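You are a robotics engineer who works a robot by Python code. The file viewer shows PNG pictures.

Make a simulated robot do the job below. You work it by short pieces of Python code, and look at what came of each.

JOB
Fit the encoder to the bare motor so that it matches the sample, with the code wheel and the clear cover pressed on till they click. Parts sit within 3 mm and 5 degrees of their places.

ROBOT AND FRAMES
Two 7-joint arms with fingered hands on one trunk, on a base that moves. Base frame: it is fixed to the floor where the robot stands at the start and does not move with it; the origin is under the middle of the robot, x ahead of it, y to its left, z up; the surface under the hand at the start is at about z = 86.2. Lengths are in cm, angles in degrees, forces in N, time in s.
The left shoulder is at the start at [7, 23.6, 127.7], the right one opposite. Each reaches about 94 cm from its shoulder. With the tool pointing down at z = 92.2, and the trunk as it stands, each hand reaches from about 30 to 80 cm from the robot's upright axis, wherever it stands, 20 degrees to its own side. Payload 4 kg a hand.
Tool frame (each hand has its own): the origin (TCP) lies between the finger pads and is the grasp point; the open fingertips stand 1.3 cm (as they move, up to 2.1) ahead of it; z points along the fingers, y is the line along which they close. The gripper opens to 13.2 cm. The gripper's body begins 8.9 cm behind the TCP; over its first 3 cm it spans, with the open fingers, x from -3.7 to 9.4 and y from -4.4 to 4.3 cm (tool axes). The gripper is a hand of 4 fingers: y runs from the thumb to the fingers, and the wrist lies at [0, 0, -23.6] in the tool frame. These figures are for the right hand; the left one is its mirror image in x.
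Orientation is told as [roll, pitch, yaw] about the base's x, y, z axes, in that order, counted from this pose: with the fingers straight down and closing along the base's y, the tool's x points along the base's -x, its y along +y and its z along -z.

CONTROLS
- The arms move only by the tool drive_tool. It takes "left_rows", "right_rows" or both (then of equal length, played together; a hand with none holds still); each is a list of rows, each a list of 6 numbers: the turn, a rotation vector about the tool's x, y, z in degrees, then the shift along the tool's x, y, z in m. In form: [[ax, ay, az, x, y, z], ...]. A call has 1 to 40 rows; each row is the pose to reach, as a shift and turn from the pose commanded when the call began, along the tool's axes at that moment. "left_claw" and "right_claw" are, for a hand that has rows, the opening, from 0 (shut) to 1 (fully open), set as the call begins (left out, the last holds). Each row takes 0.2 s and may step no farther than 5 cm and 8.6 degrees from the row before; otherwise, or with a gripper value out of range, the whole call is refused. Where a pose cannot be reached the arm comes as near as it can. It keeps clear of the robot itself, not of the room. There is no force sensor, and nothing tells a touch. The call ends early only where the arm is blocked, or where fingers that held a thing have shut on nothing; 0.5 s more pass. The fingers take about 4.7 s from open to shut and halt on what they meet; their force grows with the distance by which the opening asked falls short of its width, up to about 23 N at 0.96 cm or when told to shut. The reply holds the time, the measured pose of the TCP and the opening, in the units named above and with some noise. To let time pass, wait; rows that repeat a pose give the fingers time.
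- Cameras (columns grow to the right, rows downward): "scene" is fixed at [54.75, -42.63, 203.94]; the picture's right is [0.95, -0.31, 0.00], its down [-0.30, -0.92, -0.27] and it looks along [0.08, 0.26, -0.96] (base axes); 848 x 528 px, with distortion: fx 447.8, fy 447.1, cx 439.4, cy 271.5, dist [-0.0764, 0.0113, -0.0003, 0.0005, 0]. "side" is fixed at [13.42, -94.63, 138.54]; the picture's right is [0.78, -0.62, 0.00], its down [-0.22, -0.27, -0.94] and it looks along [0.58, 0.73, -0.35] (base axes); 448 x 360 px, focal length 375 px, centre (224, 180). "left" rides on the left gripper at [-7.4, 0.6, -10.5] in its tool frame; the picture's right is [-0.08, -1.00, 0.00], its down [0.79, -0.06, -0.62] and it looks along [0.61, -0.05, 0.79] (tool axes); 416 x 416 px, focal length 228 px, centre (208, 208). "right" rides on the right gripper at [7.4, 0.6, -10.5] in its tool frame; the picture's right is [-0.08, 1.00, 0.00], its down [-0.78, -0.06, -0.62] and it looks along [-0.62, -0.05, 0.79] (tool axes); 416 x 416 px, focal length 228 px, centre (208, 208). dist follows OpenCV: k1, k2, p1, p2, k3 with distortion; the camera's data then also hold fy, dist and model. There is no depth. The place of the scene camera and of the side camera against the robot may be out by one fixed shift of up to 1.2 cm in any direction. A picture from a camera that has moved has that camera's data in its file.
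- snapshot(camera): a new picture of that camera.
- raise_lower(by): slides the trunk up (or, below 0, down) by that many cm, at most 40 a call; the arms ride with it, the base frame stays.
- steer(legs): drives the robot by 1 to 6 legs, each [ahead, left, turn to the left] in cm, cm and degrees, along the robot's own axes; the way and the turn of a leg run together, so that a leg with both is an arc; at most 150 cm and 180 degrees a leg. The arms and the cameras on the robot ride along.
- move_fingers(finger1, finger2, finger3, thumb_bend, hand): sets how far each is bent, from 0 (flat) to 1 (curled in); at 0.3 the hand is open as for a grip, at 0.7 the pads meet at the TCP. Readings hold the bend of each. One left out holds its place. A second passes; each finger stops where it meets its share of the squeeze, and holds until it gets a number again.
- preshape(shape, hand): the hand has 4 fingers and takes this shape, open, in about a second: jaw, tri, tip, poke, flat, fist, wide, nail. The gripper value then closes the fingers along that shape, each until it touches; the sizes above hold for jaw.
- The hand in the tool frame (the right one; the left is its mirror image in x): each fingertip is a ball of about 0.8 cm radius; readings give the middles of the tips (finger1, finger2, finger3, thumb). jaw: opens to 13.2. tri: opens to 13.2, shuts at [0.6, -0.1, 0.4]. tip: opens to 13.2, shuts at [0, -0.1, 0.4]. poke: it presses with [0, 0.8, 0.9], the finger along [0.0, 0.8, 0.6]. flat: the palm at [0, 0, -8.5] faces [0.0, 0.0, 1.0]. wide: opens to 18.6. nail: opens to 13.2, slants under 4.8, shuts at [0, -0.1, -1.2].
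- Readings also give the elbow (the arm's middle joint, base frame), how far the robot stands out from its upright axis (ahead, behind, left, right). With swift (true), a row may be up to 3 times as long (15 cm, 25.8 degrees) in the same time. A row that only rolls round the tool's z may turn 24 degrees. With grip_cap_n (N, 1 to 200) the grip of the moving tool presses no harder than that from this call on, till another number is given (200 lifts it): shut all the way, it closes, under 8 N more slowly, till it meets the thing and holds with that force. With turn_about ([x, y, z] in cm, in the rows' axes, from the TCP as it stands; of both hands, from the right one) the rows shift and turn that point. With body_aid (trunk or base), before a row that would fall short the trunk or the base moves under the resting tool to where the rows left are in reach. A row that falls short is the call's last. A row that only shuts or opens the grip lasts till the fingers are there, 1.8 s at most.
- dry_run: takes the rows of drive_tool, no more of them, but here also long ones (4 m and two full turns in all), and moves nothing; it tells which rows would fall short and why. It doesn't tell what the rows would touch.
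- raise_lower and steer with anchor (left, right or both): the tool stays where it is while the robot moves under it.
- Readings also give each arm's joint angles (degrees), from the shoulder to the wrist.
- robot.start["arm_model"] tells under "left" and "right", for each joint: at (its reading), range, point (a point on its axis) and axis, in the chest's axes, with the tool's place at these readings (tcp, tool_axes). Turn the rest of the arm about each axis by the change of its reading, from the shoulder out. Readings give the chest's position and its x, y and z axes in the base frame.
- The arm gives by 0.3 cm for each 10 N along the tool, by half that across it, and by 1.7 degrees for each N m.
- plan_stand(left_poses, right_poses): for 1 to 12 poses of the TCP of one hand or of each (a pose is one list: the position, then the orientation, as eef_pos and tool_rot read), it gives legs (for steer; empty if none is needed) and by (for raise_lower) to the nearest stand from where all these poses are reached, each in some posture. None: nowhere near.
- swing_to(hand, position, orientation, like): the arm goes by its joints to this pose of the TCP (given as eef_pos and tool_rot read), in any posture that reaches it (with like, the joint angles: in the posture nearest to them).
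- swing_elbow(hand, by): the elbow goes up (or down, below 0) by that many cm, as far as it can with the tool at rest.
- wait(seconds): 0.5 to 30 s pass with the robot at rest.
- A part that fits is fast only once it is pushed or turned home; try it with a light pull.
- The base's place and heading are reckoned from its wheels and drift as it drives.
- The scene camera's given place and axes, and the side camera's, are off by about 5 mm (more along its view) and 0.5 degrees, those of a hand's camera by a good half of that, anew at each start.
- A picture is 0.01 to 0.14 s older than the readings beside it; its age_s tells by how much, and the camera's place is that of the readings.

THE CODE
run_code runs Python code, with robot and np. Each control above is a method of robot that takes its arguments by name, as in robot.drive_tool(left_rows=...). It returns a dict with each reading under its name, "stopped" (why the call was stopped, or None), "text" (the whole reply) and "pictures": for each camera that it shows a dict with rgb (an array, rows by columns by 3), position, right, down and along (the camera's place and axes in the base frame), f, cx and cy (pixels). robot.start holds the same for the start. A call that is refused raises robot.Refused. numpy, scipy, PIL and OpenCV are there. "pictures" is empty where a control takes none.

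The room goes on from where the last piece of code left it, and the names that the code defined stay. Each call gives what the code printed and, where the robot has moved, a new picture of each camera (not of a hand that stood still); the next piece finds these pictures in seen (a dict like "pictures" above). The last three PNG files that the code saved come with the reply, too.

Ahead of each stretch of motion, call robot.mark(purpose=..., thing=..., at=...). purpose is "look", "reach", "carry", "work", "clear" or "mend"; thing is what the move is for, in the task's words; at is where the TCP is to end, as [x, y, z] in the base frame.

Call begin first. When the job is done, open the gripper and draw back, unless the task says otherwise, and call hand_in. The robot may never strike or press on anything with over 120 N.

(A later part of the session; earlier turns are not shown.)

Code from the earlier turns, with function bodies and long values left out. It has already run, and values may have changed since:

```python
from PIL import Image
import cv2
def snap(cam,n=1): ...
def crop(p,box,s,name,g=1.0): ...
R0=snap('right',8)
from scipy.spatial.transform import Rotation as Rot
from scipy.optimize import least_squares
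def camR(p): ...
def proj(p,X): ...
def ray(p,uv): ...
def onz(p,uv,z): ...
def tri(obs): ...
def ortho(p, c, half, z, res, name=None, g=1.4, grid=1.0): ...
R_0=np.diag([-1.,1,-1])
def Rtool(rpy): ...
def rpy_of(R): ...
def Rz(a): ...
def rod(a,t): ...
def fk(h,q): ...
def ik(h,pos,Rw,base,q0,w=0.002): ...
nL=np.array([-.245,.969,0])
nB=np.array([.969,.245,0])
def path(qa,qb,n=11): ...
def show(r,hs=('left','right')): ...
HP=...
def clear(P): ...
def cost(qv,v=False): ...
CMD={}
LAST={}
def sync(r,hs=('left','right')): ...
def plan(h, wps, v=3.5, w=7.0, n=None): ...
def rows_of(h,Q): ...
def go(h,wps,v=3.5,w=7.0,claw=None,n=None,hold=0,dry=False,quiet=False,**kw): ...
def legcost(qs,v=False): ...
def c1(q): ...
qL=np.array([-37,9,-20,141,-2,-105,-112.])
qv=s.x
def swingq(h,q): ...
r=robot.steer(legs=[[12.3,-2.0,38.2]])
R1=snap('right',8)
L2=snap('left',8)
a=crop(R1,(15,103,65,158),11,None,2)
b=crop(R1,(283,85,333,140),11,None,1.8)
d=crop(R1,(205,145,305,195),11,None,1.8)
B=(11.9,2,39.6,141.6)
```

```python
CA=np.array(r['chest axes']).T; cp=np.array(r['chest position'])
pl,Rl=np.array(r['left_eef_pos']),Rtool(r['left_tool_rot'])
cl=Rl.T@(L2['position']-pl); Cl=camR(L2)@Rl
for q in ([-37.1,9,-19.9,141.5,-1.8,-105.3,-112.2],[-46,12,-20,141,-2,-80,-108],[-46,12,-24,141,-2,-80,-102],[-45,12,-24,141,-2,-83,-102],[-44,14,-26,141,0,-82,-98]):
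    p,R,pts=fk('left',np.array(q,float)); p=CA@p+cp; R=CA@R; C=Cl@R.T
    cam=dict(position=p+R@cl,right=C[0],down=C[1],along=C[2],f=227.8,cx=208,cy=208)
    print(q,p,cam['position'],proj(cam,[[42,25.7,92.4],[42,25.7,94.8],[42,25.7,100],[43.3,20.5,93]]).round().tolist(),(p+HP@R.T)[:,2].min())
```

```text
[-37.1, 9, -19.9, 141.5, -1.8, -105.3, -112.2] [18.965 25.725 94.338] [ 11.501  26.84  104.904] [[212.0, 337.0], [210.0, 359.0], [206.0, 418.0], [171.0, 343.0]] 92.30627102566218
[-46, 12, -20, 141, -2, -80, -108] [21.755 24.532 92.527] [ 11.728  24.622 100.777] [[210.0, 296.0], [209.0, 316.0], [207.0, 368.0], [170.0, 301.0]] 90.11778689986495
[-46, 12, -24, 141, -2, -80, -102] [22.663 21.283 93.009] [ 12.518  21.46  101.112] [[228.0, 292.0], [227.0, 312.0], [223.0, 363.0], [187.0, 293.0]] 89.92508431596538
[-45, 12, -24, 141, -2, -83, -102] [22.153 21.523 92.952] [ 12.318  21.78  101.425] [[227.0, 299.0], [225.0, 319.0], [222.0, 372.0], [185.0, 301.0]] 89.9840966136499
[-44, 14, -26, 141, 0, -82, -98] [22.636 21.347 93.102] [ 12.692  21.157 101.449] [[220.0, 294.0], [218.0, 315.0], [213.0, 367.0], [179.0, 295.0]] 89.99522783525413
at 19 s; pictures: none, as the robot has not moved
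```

```python
print('back wall',[onz(R1,np.array(u)/2.8,86.2)@nB for u in [(405,537),(0,425),(870,668)]])
robot.mark(purpose='look',thing='bare motor shaft',at=[22,23.7,92.6])
r=swingq('left',np.array([-46,12,-21,141,-2,-80,-107.])); show(r,('left',)); sync(r,('left',))
L3=snap('left',8)
robot.mark(purpose='reach',thing='encoder base plate',at=[81,-1,88])
r=go('right',[[77,-0.5,99,0,0,-3]],claw=0.42)
R2=snap('right',8); R2['read']=r
crop(R2,(0,0,416,416),2.8,'a.png',1.6)
```

```text
back wall [np.float64(85.12454076933061), np.float64(85.92637169273371), np.float64(84.16946903315235)]
stopped None t 20.5 base [12.15, 2.19, 39.6] chest [12.45, 2.27, 141.64]
left ('eef_pos', [21.99, 23.67, 92.7]) ('tool_rot', [2.7, 15.9, 178.5]) ('opening', 13.2) ('shape', 'jaw') ('bend', [0.3, 0.3, 0.3, 0.3]) ('fingertips', [[-2.29, 7.39, 0.53], [0.09, 7.38, 0.5], [2.25, 7.43, 0.52], [-0.03, -7.6, 0.38]]) ('joint angles', [-46.9, 11.9, -20.8, 141.5, -1.7, -79.7, -107.9]) ('elbow', [-19.05, 14.41, 116.1])
stopped None t 23.9 base [12.15, 2.18, 39.6] chest [12.41, 2.1, 141.52]
right ('eef_pos', [77.04, -0.58, 99.21]) ('tool_rot', [0.1, 0.0, -3.1]) ('opening', 5.48) ('shape', 'jaw') ('bend', [0.54, 0.54, 0.54, 0.53]) ('fingertips', [[2.31, 3.41, 0.4], [0.07, 3.52, 0.45], [-2.28, 3.43, 0.5], [-0.02, -3.63, 0.41]]) ('joint angles', [100.0, 64.1, -124.1, 97.0, -64.4, 1.2, 74.6]) ('elbow', [65.12, -23.4, 142.65])
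cmd [77.  -0.5 99.   0.   0.  -3. ] off [ 0.04 -0.08  0.21]
at 24 s; pictures: scene, right, left, side, a.png
```

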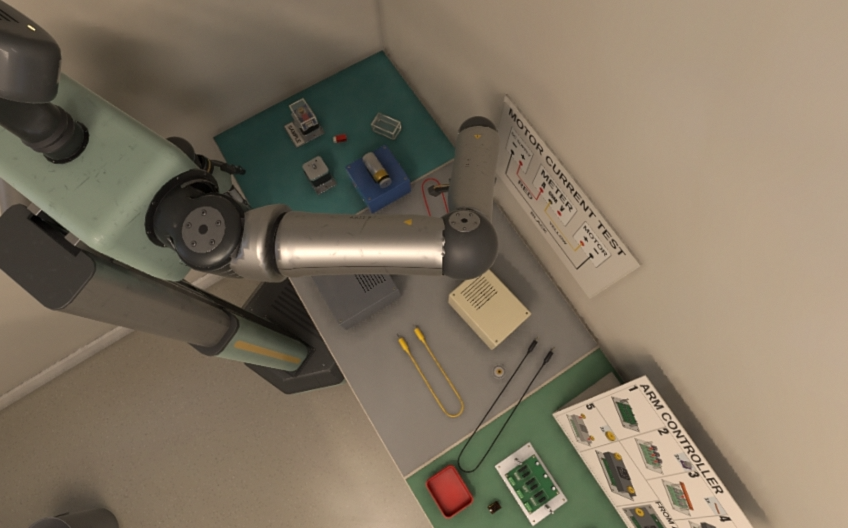

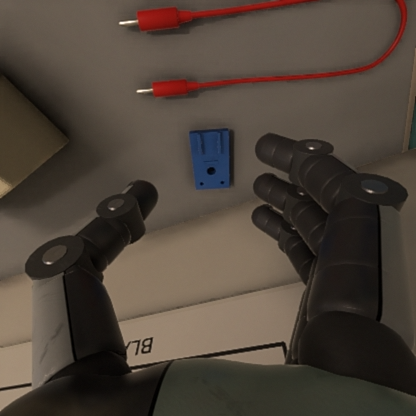

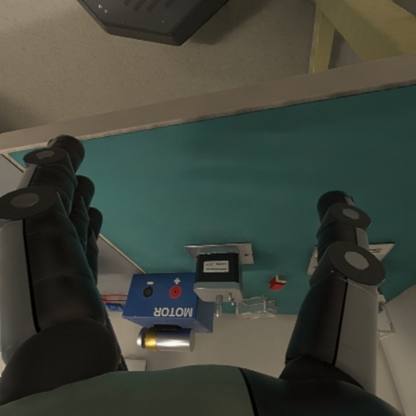

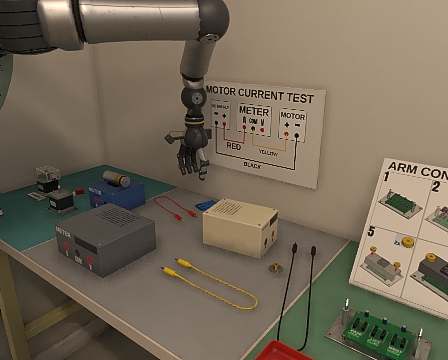

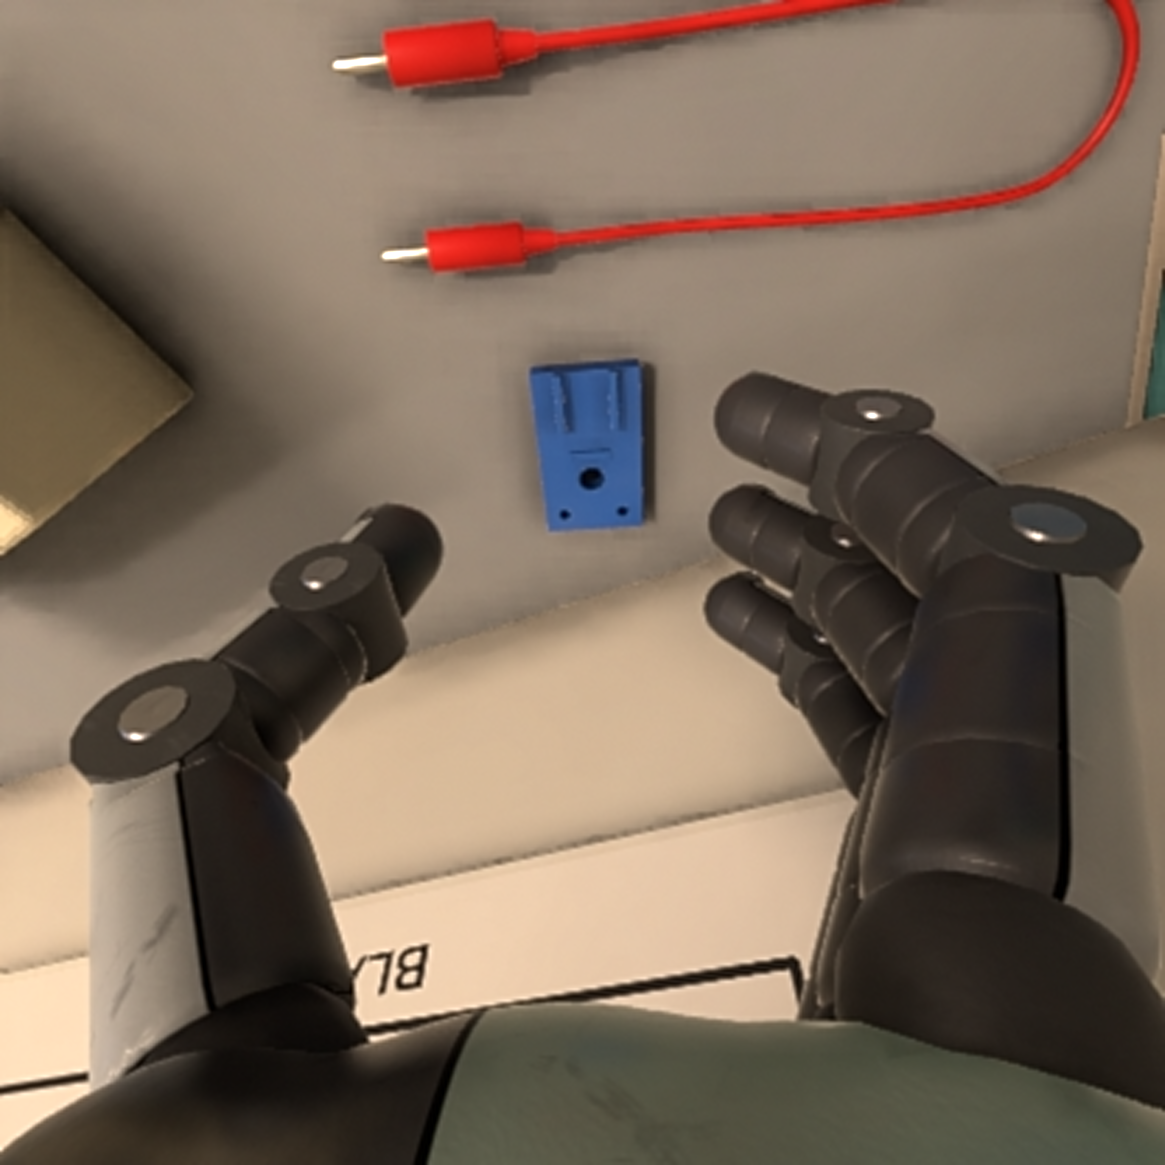

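```python
def snap(cam,n=1):
    ps=[robot.snapshot(camera=cam)['pictures'][cam] for i in range(n)]
    q=dict(ps[-1]); q['F']=np.mean([p['rgb'].astype(float) for p in ps],0); q['rgb']=np.clip(q['F']+.5,0,255).astype(np.uint8)
    for k in('position','right','down','along'): q[k]=np.mean([p[k] for p in ps],0)
    q['sd']=np.std([p['position'] for p in ps],0); q['cam']=cam
    return q
R2=snap('right',8); print(R2['position'],R2['sd'])
pr,Rr=np.array(r['right_eef_pos']),Rtool(r['right_tool_rot'])
print(Rr.T@(R2['position']-pr),camR(R2)@Rr)
a=crop(R2,(178,120,246,198),14,'a.png',2.2)
ortho(R2,(81,-1),5,86.8,100,'b.png',g=2.2)
L3=snap('left',8); Image.fromarray(crop(L3,(170,235,290,335),10,None,1.3)[::-1,::-1]).save('c.png')
```

```text
[ 69.54   0.36 109.68] [0. 0. 0.]
[  7.54    0.551 -10.469] [[-0.078  0.997 -0.001]
 [-0.785 -0.062 -0.617]
 [-0.615 -0.048  0.787]]
at 24 s; pictures: a.png, b.png, c.png
```

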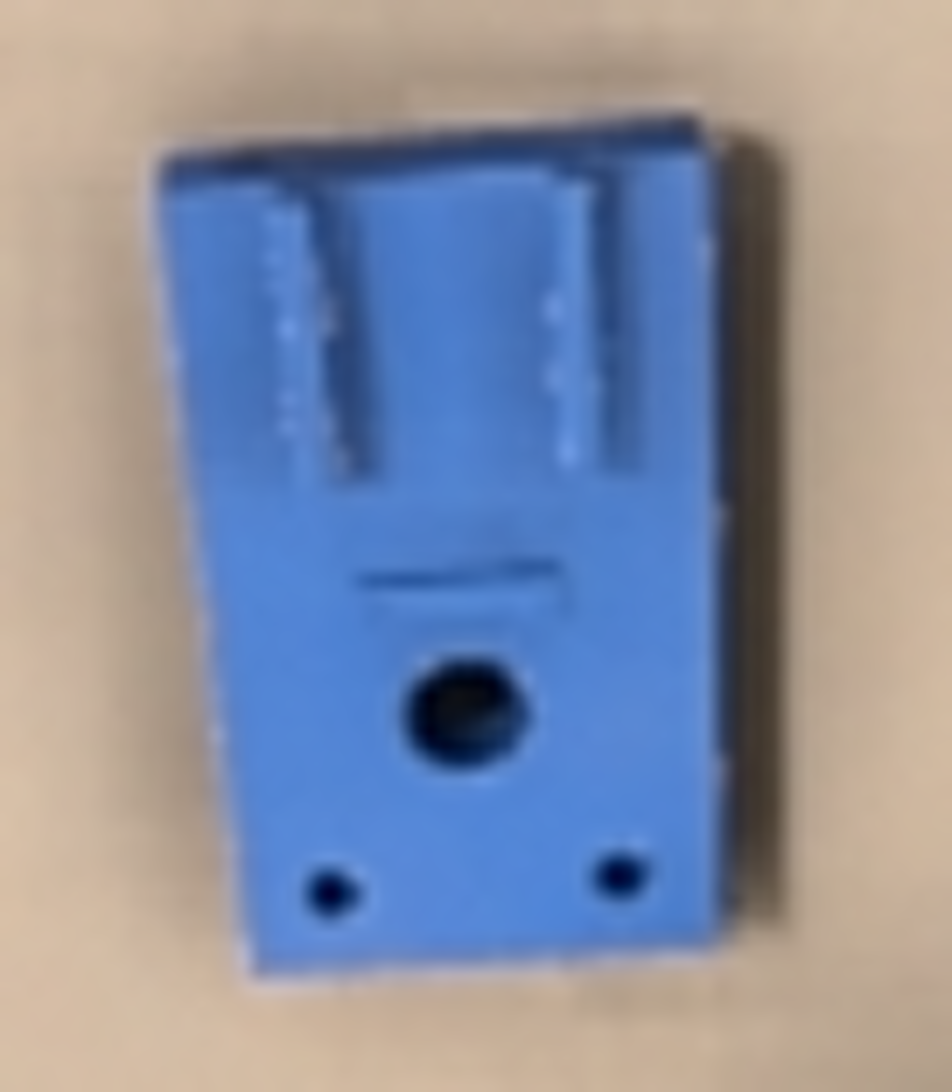

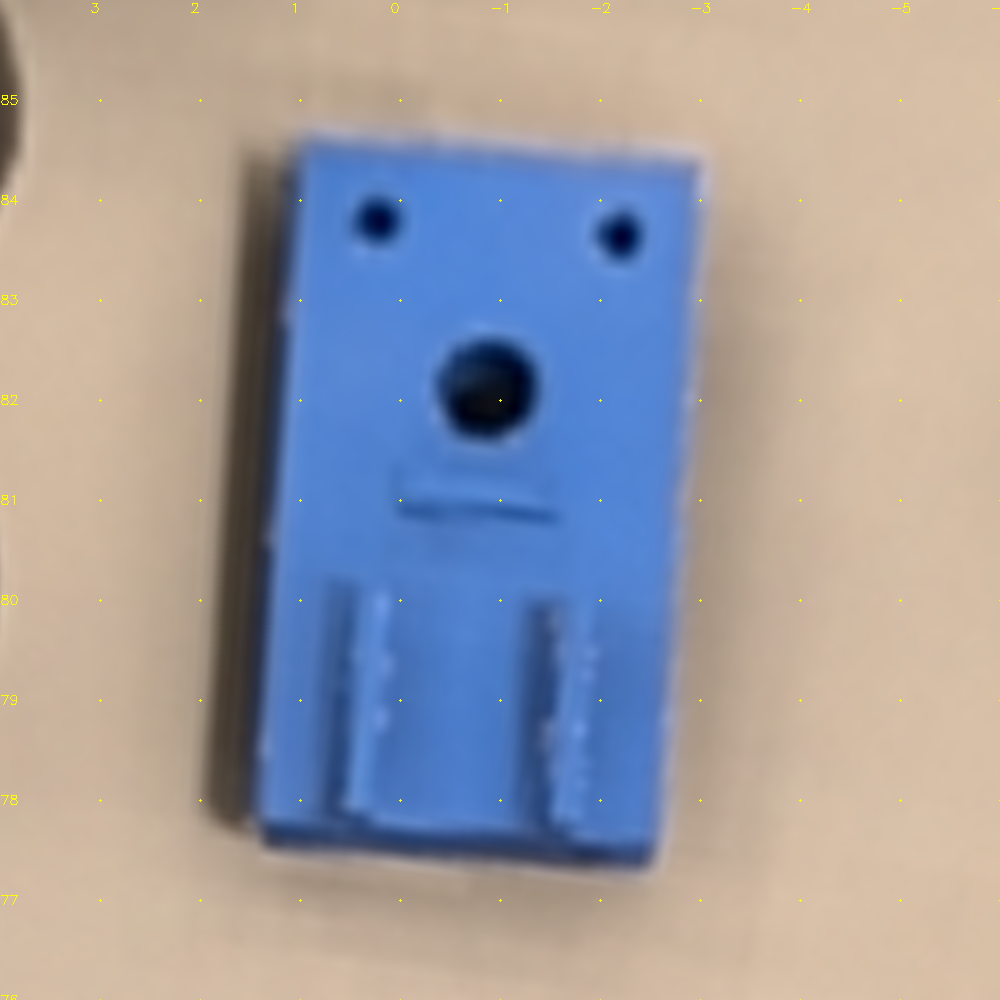

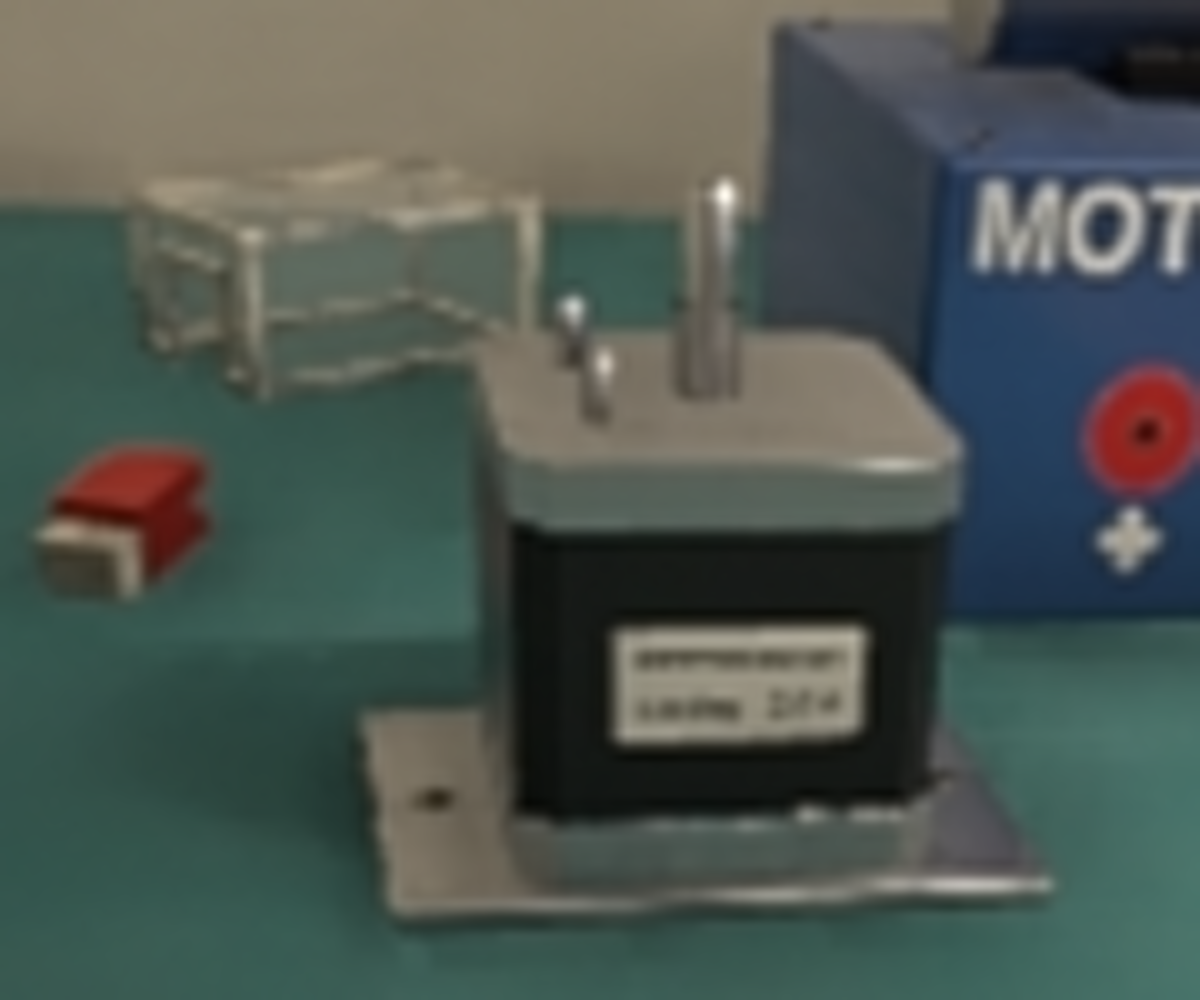

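```python
def tool_of(r,h='right'): return np.array(r[h+'_eef_pos'],float),Rtool(r[h+'_tool_rot'])
Cs=[];cs=[]
for p,(t,R) in[(R0,tool_of(robot.start)),(R1,(np.array([57.25,20.06,118.12]),Rtool([0,.3,39.7]))),(R2,tool_of(r))]:
    cs.append(R.T@(p['position']-t)); Cs.append(camR(p)@R); print(cs[-1])
CT=Rot.from_matrix(Cs).mean().as_matrix(); cT=np.array([7.42,.58,-10.52]); print(CT)
def toolcam(p,d=np.zeros(6)):
    q=dict(p); C=Rot.from_rotvec(d[3:],degrees=True).as_matrix()@CT
    q.update(position=cT+d[:3],right=C[0],down=C[1],along=C[2]); return q
def overlay(p,box,s,curves,name=None,g=1.6,pts=None):
    a=np.ascontiguousarray(crop(p,box,s,None,g))
    for cu in curves:
        uv=(proj(p,np.array(cu,float))-box[:2])*s-.5
        cv2.polylines(a,[np.round(uv*16).astype(np.int32)],False,(255,255,0),1,cv2.LINE_AA,4)
    if pts is not None:
        for u in pts: cv2.circle(a,tuple(np.round((np.array(u)-box[:2])*s-.5).astype(int).tolist()),2,(255,0,255),-1)
    if name: Image.fromarray(a).save(name)
    return a
def sphere(p,c,rad):
    d=np.array(c)-p['position']; d/=np.linalg.norm(d); u=np.cross(d,[0,1,0]); u/=np.linalg.norm(u); v=np.cross(d,u)
    t=np.linspace(0,2*np.pi,60)[:,None]; return np.array(c)+rad*(np.cos(t)*u+np.sin(t)*v)
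def circ(c,rad,n=60):
    t=np.linspace(0,2*np.pi,n); return np.array(c)+rad*np.stack([np.cos(t),np.sin(t),0*t],1)
tc=toolcam(R2)
overlay(tc,(110,120,310,250),6,[sphere(tc,f,.8) for f in r['right_fingertips']],'a.png',2.2)
def blob(p,uv,rad,ch=2,dark=True):
    a=p['F'][...,ch] if ch is not None else p['F'].mean(2); uv=np.array(uv,float)
    Y,X=np.mgrid[:a.shape[0],:a.shape[1]]+.5
    for i in range(5):
        d=np.hypot(X-uv[0],Y-uv[1]); bg=np.median(a[(d>rad)&(d<rad+1.3)])
        w=((bg-a) if dark else (a-bg))*(d<=rad); w=np.clip(w-.15*w.max(),0,.5*w.max()); uv=np.array([(w*X).sum(),(w*Y).sum()])/w.sum()
    return uv
h1=[blob(R1,(15+x/11,103+y/11),k) for x,y,k in[(255,365,4.2),(153,395,2.4),(302,475,2.4)]]
h2=[blob(R2,(178+x/14,120+y/14),k) for x,y,k in[(465,713,6),(331,892,3.2),(621,875,3.2)]]
for a,b in zip(h1,h2): print(tri([(R1,a),(R2,b)]))
print(tri([(R1,np.array([49,115])/2.8),(R2,np.array([334,66])/2.8)]),tri([(R1,np.array([31,198])/2.8),(R2,np.array([382,256])/2.8)]))
```

```text
[  7.35    0.641 -10.731]
[  7.546   0.669 -10.631]
[  7.54    0.551 -10.469]
[[-0.078  0.997 -0.001]
 [-0.784 -0.062 -0.617]
 [-0.616 -0.047  0.787]]
(array([81.601, -0.853, 87.637]), [array([0.008, 0.121]), array([-0.106, -0.167])])
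(array([83.098, -2.103, 87.677]), [array([-0.   , -0.022]), array([0.018, 0.03 ])])
(array([83.243,  0.229, 87.686]), [array([ 0.002, -0.024]), array([0.018, 0.036])])
(array([68.267, -6.326, 87.21 ]), [array([0.447, 0.436]), array([-0.86 , -0.335])]) (array([72.972, -6.5  , 87.35 ]), [array([0.333, 0.349]), array([-0.611, -0.247])])
at 24 s; pictures: a.png
```

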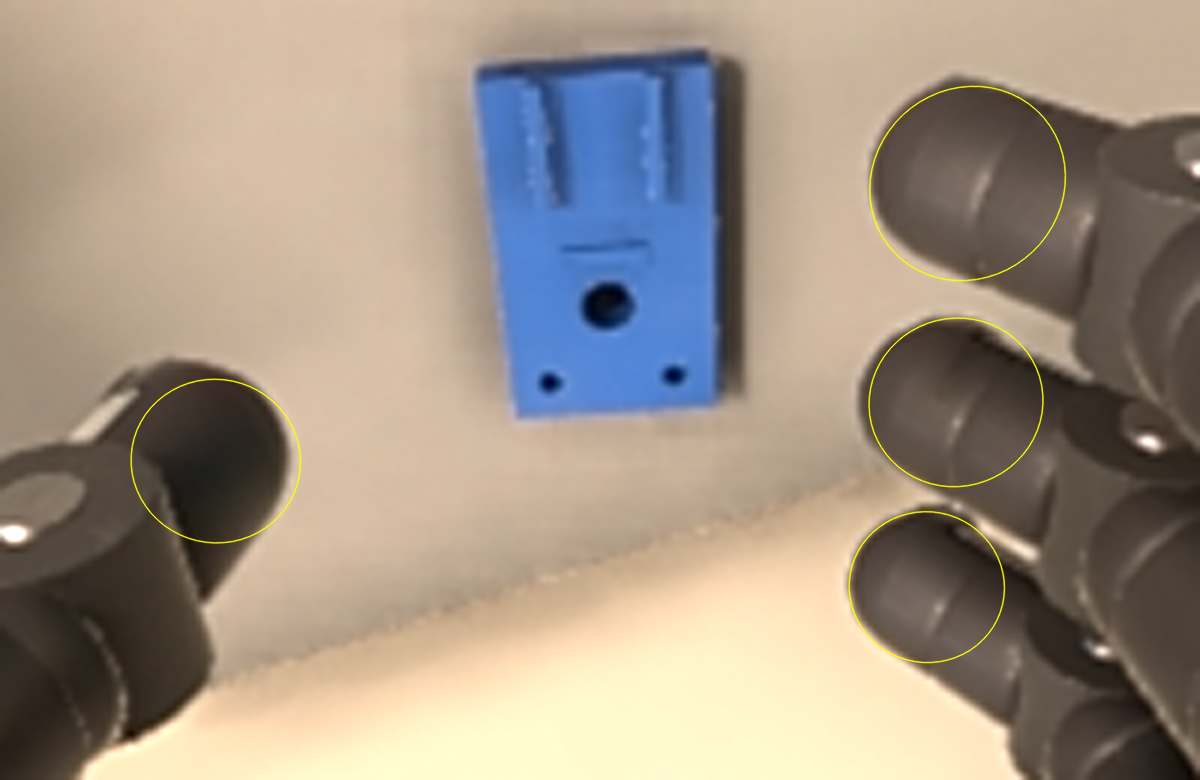

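```python
tc=toolcam(R1); ft=[[2.3,7.42,.5],[0,7.42,.5],[-2.3,7.42,.5],[0,-7.55,.38]]
a=overlay(tc,(30,165,120,255),7,[sphere(tc,f,.8) for f in ft],None,2.2); b=overlay(tc,(305,120,395,210),7,[sphere(tc,f,.8) for f in ft],None,2.2)
Image.fromarray(np.hstack([a,b])).save('a.png')
R2['cmd']=CMD['right'].copy(); R2['read']=r
def shot(n=8):
    p=snap('right',n); p['cmd']=CMD['right'].copy(); p['read']=LAST['r']
    R=camR(p).T@CT; t=p['position']-R@cT; p['tool']=np.r_[t,rpy_of(R)]
    print('tool by camera data',p['tool'],'minus cmd',t-p['cmd'][:3]); return p
r=go('right',[[80.7,-0.75,91.3,0,0,-3.6]],v=2.5)
R3=shot()
crop(R3,(110,110,310,260),6,'b.png',2.0)
```

```text
stopped None t 25.3 base [12.15, 2.18, 39.6] chest [12.46, 2.13, 141.52]
right ('eef_pos', [80.56, -0.75, 91.53]) ('tool_rot', [0.2, -0.1, -3.6]) ('opening', 5.45) ('shape', 'jaw') ('bend', [0.54, 0.54, 0.54, 0.53]) ('fingertips', [[2.31, 3.41, 0.4], [0.07, 3.52, 0.45], [-2.28, 3.43, 0.5], [-0.02, -3.63, 0.41]]) ('joint angles', [88.4, 57.2, -124.4, 81.3, -54.2, 4.2, 69.0]) ('elbow', [66.58, -19.68, 139.31])
cmd [80.7  -0.75 91.3   0.    0.   -3.6 ] off [-0.14  0.    0.23]
tool by camera data [80.657 -0.752 91.406  0.118  0.024 -3.512] minus cmd [-0.043 -0.002  0.106]
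at 25 s; pictures: scene, right, side, a.png, b.png
```

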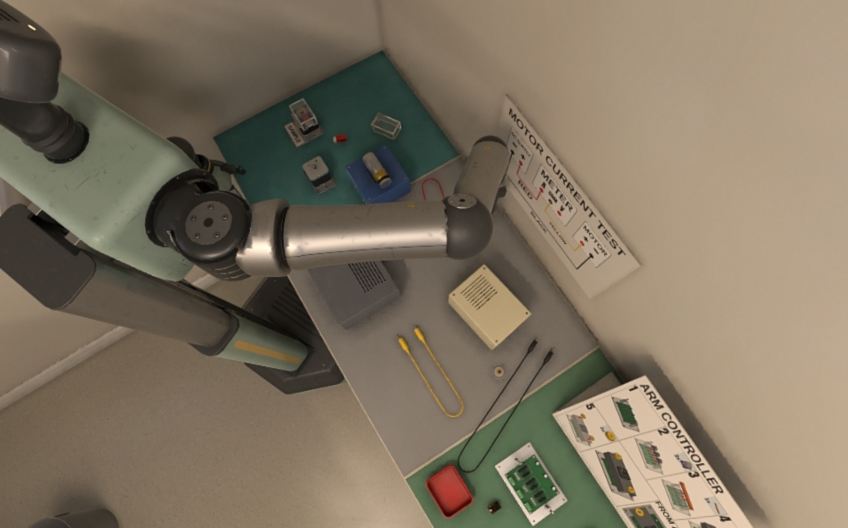

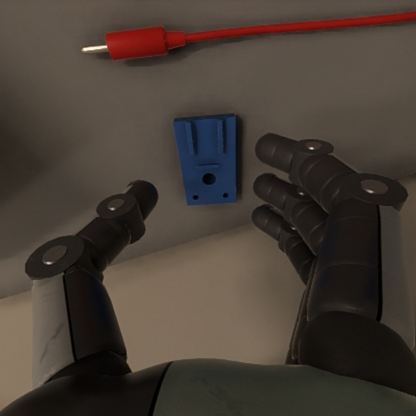

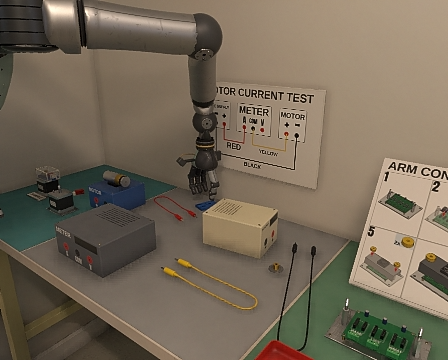

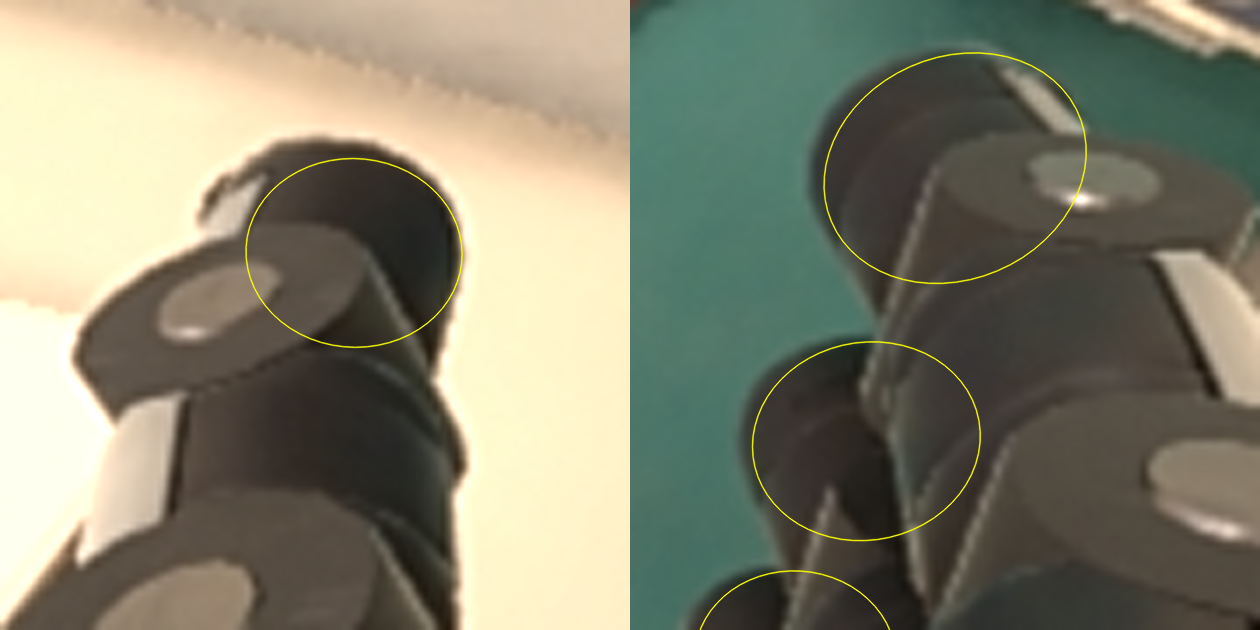

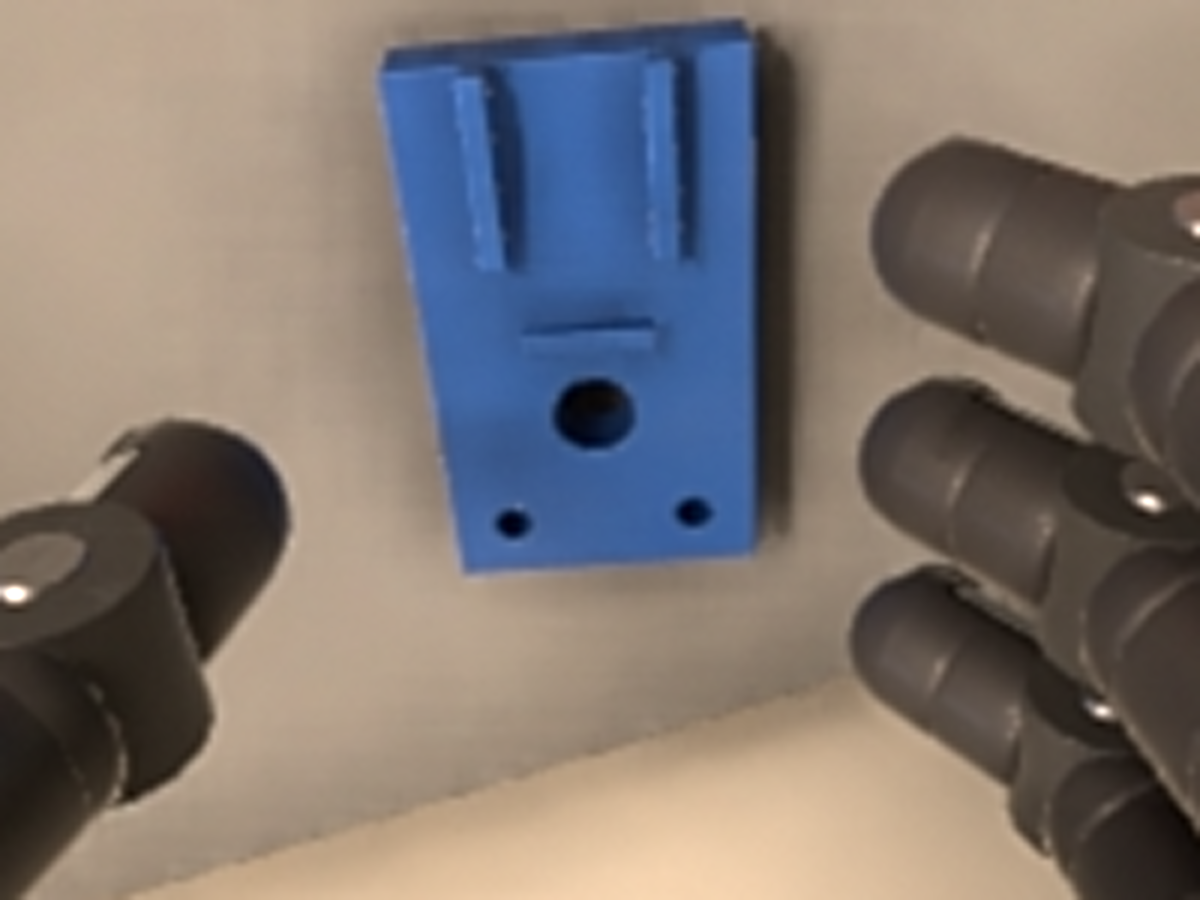

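```python
h3=[blob(R3,(110+x/6,110+y/6),k) for x,y,k in[(594,413,8),(513,523,4.2),(693,511,4.2)]]
for a,b in zip(h2,h3): print(tri([(R2,a),(R3,b)]))
OBS=[]; V={'R1':R1,'R2':R2,'R3':R3}
for n,hs in(('R1',h1),('R2',h2),('R3',h3)):
    for k,u in zip(('ph','pa','pb'),hs): OBS.append((n,k,u,.2))
OBS+=[('R1','tip1',np.array([49,115])/2.8,.7),('R2','tip1',np.array([334,66])/2.8,.7),('R1','tip2',np.array([31,198])/2.8,.7),('R2','tip2',np.array([382,256])/2.8,.7),('R3','tip2',np.array([82.3,50.3]),.8)]
def adj(p,d,e=np.zeros(6)):
    # d: mount error (shift in tool axes, turn in camera axes); e: this view's own error (base axes)
    C=camR(p); R=C.T@CT; q=dict(p)
    C2=Rot.from_rotvec(d[3:],degrees=True).as_matrix()@C@Rot.from_rotvec(e[3:],degrees=True).as_matrix().T
    q.update(position=p['position']+R@d[:3]+e[:3],right=C2[0],down=C2[1],along=C2[2]); return q
FT=np.array([[2.3,7.42,.5],[0,7.42,.5],[2.31,3.41,.4],[.07,3.52,.45],[-2.28,3.43,.5]]); FU=proj(toolcam(R2),FT)+np.array([[-2,-.5],[-1.6,-.5],[0,-.7],[-1.3,-.7],[.2,0]])
def BA(verbose=True):
    vs=sorted({o[0] for o in OBS}); ks=sorted({o[1] for o in OBS})
    X0=[tri([(V[o[0]],o[2]) for o in OBS if o[1]==k])[0] for k in ks]
    def un(x): return x[:6],dict(zip(vs,x[6:6+6*len(vs)].reshape(-1,6))),dict(zip(ks,x[6+6*len(vs):].reshape(-1,3)))
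    def f(x):
        d,E,X=un(x); A={v:adj(V[v],d,E[v]) for v in vs}
        res=[(proj(A[v],X[k])-u)/s for v,k,u,s in OBS]
        res+=[(CT@d[:3])/[.15,.15,.3],d[3:]/.25,((proj(toolcam(R2,d),FT)-FU)/1.2).ravel()]+[E[v]/[.06,.06,.06,.07,.07,.07] for v in vs]
        return np.concatenate(res)
    s=least_squares(f,np.r_[np.zeros(6+6*len(vs)),np.ravel(X0)]); d,E,X=un(s.x)
    sd=un(np.sqrt(np.diag(np.linalg.inv(s.jac.T@s.jac))))
    if verbose:
        print('cost',s.cost,'mount',d,'+-',sd[0])
        for k in ks: print(k,X[k],sd[2][k])
        for v in vs: print(v,E[v])
        print([(o[0],o[1],(s.fun[2*i:2*i+2]*o[3]).round(1)) for i,o in enumerate(OBS) if np.abs(s.fun[2*i:2*i+2]).max()>1.8])
    return d,E,X
dM,E,X=BA()
A3=adj(R3,dM,E['R3']); ortho(A3,(81,-1),5,X['ph'][2],100,'b.png',g=2.2)
print(A3['position'])
```

```text
(array([80.549, -0.702, 89.631]), [array([0.348, 0.134]), array([-0.556, -0.21 ])])
(array([82.86 , -2.016, 88.11 ]), [array([0.405, 0.213]), array([-0.61 , -0.312])])
(array([82.468,  0.24 , 88.921]), [array([ 0.051, -0.01 ]), array([-0.079,  0.015])])
cost 2.906235169625172 mount [ 0.043 -0.014 -0.061  0.173 -0.164  0.006] +- [0.08  0.063 0.108 0.186 0.145 0.164]
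pa [83.541 -2.116 87.209] [0.201 0.079 0.288]
pb [83.637  0.268 87.293] [0.171 0.074 0.243]
ph [81.988 -0.835 87.236] [0.166 0.072 0.262]
tip1 [68.379 -6.307 87.053] [0.098 0.119 0.307]
tip2 [73.195 -6.571 86.939] [0.098 0.116 0.261]
R1 [ 0.002  0.015 -0.002  0.016 -0.     0.011]
R2 [ 0.043 -0.006  0.005 -0.004 -0.024  0.003]
R3 [-0.045 -0.008 -0.003 -0.003  0.016 -0.006]
[]
[ 73.201   0.24  101.988]
at 25 s; pictures: b.png
```

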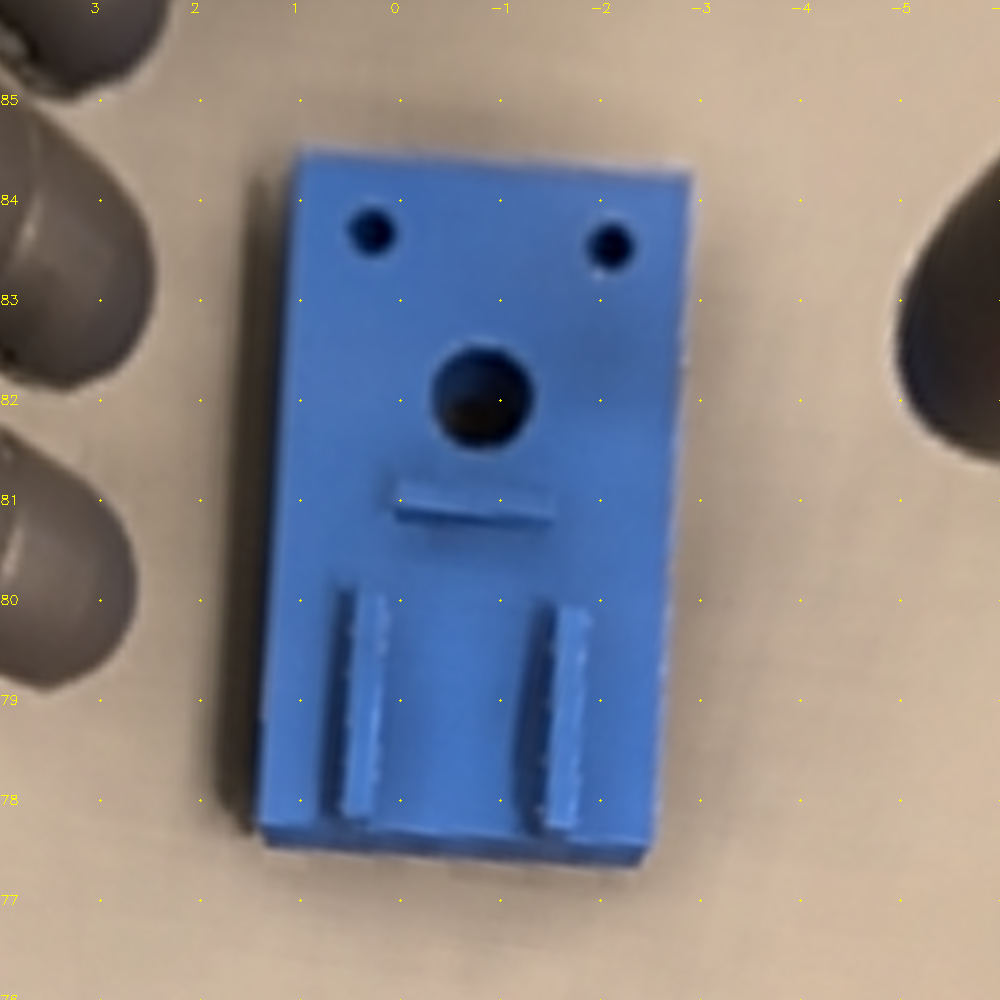

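```python
robot.mark(purpose='reach',thing='encoder base plate',at=[81.05,-0.75,87.8])
r=go('right',[[81.08,-0.74,87.7,0,0,-3.7]],v=1.3)
R4=shot(); V['R4']=R4
crop(R4,(110,110,310,260),6,'b.png',2.3)
A4=adj(R4,dM); h4=[blob(R4,proj(A4,X[k]),q) for k,q in(('ph',10),('pa',5),('pb',5))]
print([u-proj(A4,X[k]) for u,k in zip(h4,('ph','pa','pb'))])
D=snap('side',6); crop(D,(175,165,245,225),14,'c.png',1.6)
```

```text
stopped None t 26.7 base [12.15, 2.19, 39.6] chest [12.36, 2.17, 141.7]
right ('eef_pos', [81.03, -0.89, 87.87]) ('tool_rot', [0.2, -0.2, -3.6]) ('opening', 5.45) ('shape', 'jaw') ('bend', [0.54, 0.54, 0.54, 0.53]) ('fingertips', [[2.31, 3.41, 0.4], [0.07, 3.52, 0.45], [-2.28, 3.43, 0.5], [-0.02, -3.63, 0.41]]) ('joint angles', [83.5, 53.9, -125.4, 75.7, -49.1, 5.4, 68.4]) ('elbow', [66.43, -17.86, 137.24])
cmd [81.08 -0.74 87.7   0.    0.   -3.7 ] off [-0.05 -0.15  0.17]
tool by camera data [81.111 -0.702 87.934  0.232 -0.045 -3.519] minus cmd [0.031 0.038 0.234]
[array([1.513, 2.484]), array([1.53 , 2.603]), array([1.402, 2.156])]
at 27 s; pictures: scene, right, side, b.png, c.png
```

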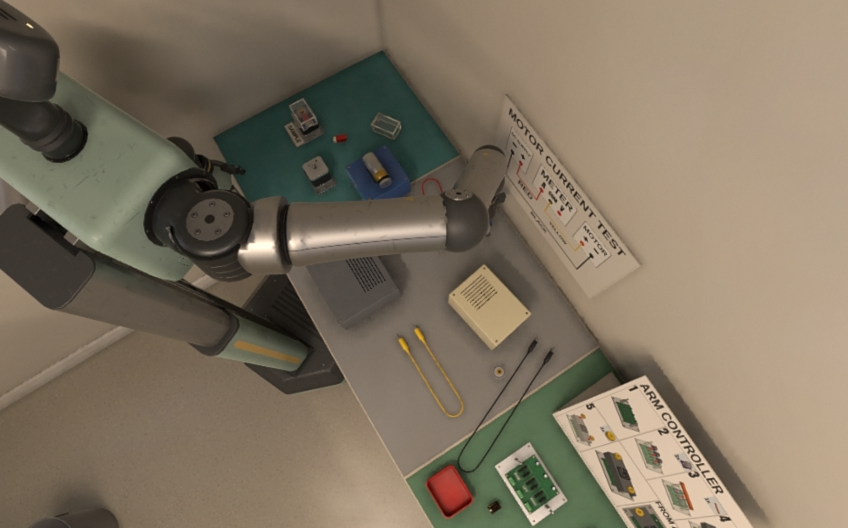

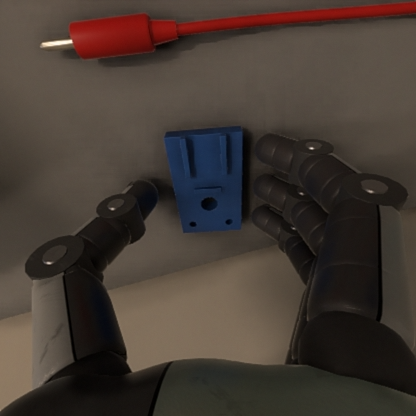

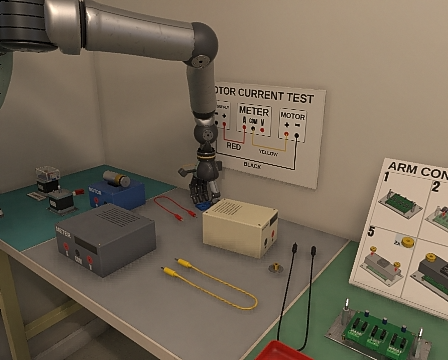

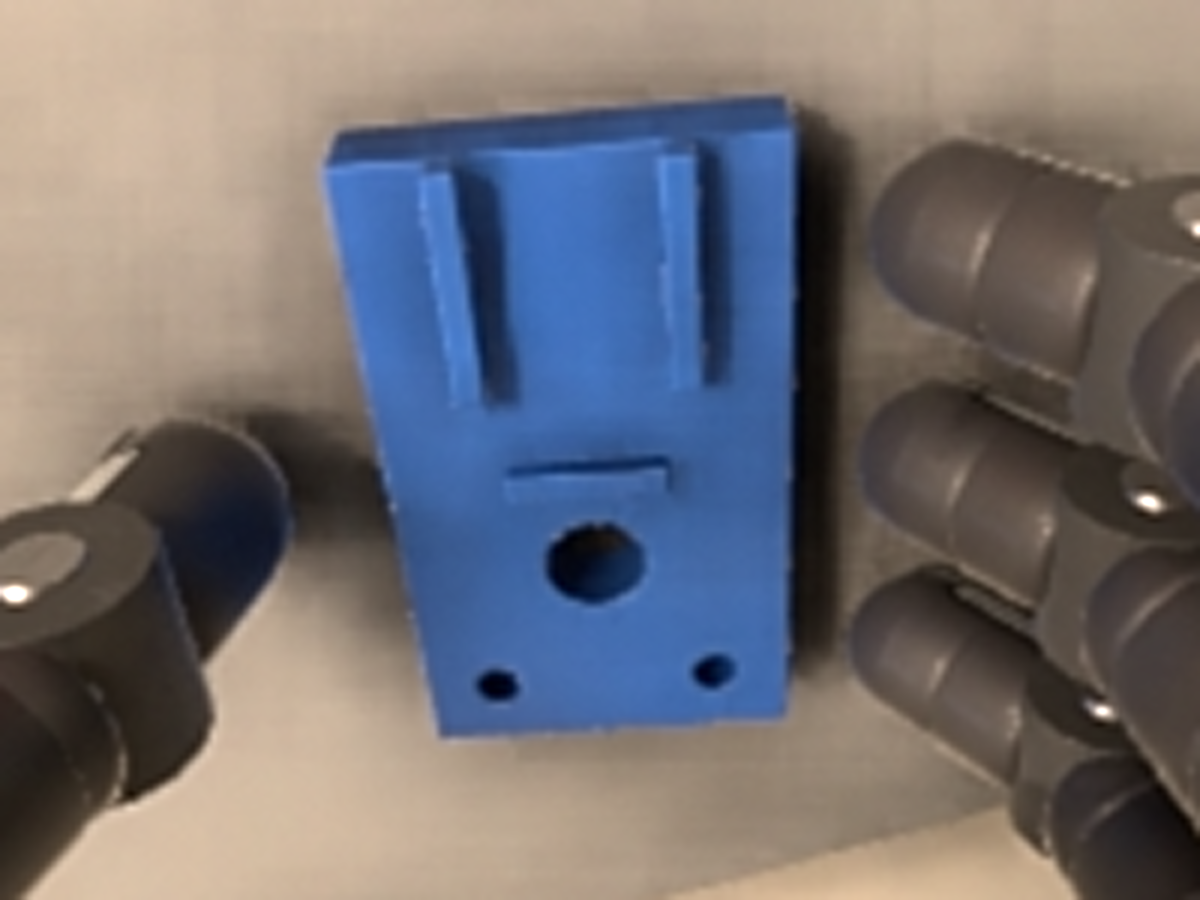

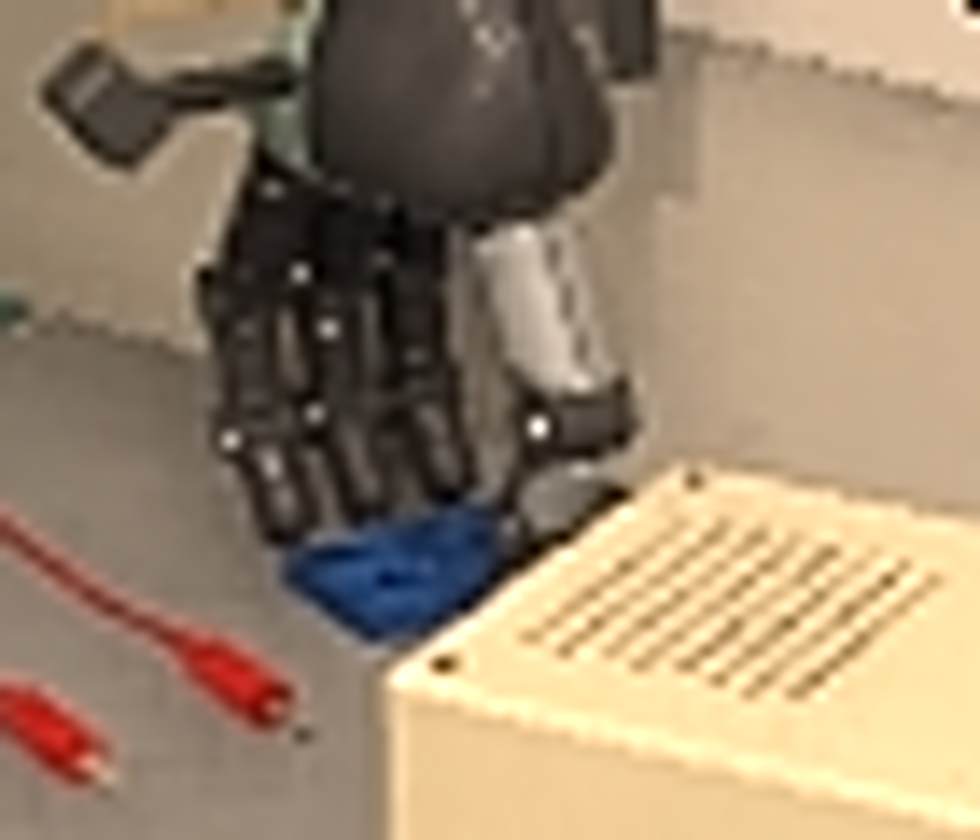

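```python
from scipy.ndimage import map_coordinates, gaussian_filter1d
def samp(img,uv): return map_coordinates(img,[uv[...,1]-.5,uv[...,0]-.5],order=1)
def edgepts(p,img,Xs,win=2.5,sign=0,minstr=0):
    U=proj(p,Xs); T=np.gradient(U,axis=0); N=np.stack([-T[:,1],T[:,0]],1); N/=np.linalg.norm(N,axis=1)[:,None]
    t=np.arange(-win,win+.01,.1); out=[]
    for u,n in zip(U,N):
        tt=np.arange(-win-2,win+2.01,.1)
        pr=np.mean([samp(img,u+tt[:,None]*n+k*np.array([n[1],-n[0]])) for k in(-.5,0,.5)],0)
        g=gaussian_filter1d(pr,6,order=1)[20:-20]*10; g=np.abs(g) if sign==0 else g*sign
        i=np.argmax(g)
        if 0<i<len(g)-1 and g[i]>minstr: out.append(u+(t[i]+.05*(g[i-1]-g[i+1])/(g[i-1]-2*g[i]+g[i+1]))*n)
    return np.array(out).reshape(-1,2)
def seg(a,b,n=20,m=.08): return np.array(a,float)+np.linspace(m,1-m,n)[:,None]*(np.array(b,float)-np.array(a,float))
def ldist(p,a,b,U):
    A,B=proj(p,np.array([a,b])); n=np.array([A[1]-B[1],B[0]-A[0]]); return (U-A)@n/np.linalg.norm(n)
def place(pose,P): return np.array(P,float)@Rot.from_euler('xyz',pose[3:],degrees=True).as_matrix().T+pose[:3]
def camat(p,pose,d):
    R=Rtool(pose[3:]); C=CT@R.T; q=dict(p); q.update(position=pose[:3]+R@cT,right=C[0],down=C[1],along=C[2]); return adj(q,d)
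def platec(a=2.35,b=-4.35,w=1.95): return np.array([[a,w,0],[a,-w,0],[b,-w,0],[b,w,0]])
def platefit(p,pose,hs,win=3,free=True):
    img=p['F'][...,2]-p['F'][...,0]*1.2; imb=p['F'][...,2]; x=np.r_[pose[:3],pose[5],2.35,-4.35,1.6,1.2]
    for it in range(3):
        Cn=place(np.r_[x[:3],0,0,x[3]],platec(x[4],x[5]))
        Es=[edgepts(p,p['F'][...,0] if i<2 else imb,seg(Cn[i],Cn[(i+1)%4],30),win if it==0 else 1.5) for i in range(4)]
        def f(x):
            P=np.r_[x[:3],0,0,x[3]]; Cn=place(P,platec(x[4],x[5]))
            return np.concatenate([ldist(p,Cn[i],Cn[(i+1)%4],Es[i]) for i in range(4)]+[2*(proj(p,place(P,[[0,0,0],[x[6],-x[7],0],[x[6],x[7],0]]))-hs).ravel()])
        s=least_squares(f,x,loss='soft_l1',f_scale=.2); x=s.x
    return x,np.median(np.abs(s.fun))
for p,hs in((R2,h2),(R3,h3),(R4,h4)):
    q=camat(p,p['cmd'],dM); x,e=platefit(q,np.r_[onz(q,hs[0],87.1),0,0,-3.7],np.array(hs))
    print(x,round(e,2),'camdata',x[:3]+adj(p,dM)['position']-q['position'],'reading',x[:3]+p['read']['right_eef_pos']-p['cmd'][:3])
Cn=place(np.r_[x[:3],0,0,x[3]],platec(x[4],x[5]))
overlay(q,(130,110,290,250),7,[np.vstack([Cn,Cn[:1]]),Cn[2:]-[0,0,.7]],'a.png',2.3)
```

```text
[81.851 -0.668 87.411 -3.571  2.353 -4.312  1.589  1.182] 0.09 camdata [81.77  -0.776 87.571] reading [81.891 -0.748 87.621]
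[81.972 -0.785 87.334 -3.594  2.343 -4.308  1.585  1.17 ] 0.08 camdata [81.931 -0.82  87.444] reading [81.832 -0.785 87.564]
[82.006 -0.742 87.214 -3.586  2.353 -4.302  1.601  1.198] 0.14 camdata [82.023 -0.77  87.444] reading [81.956 -0.892 87.384]
at 27 s; pictures: a.png
```

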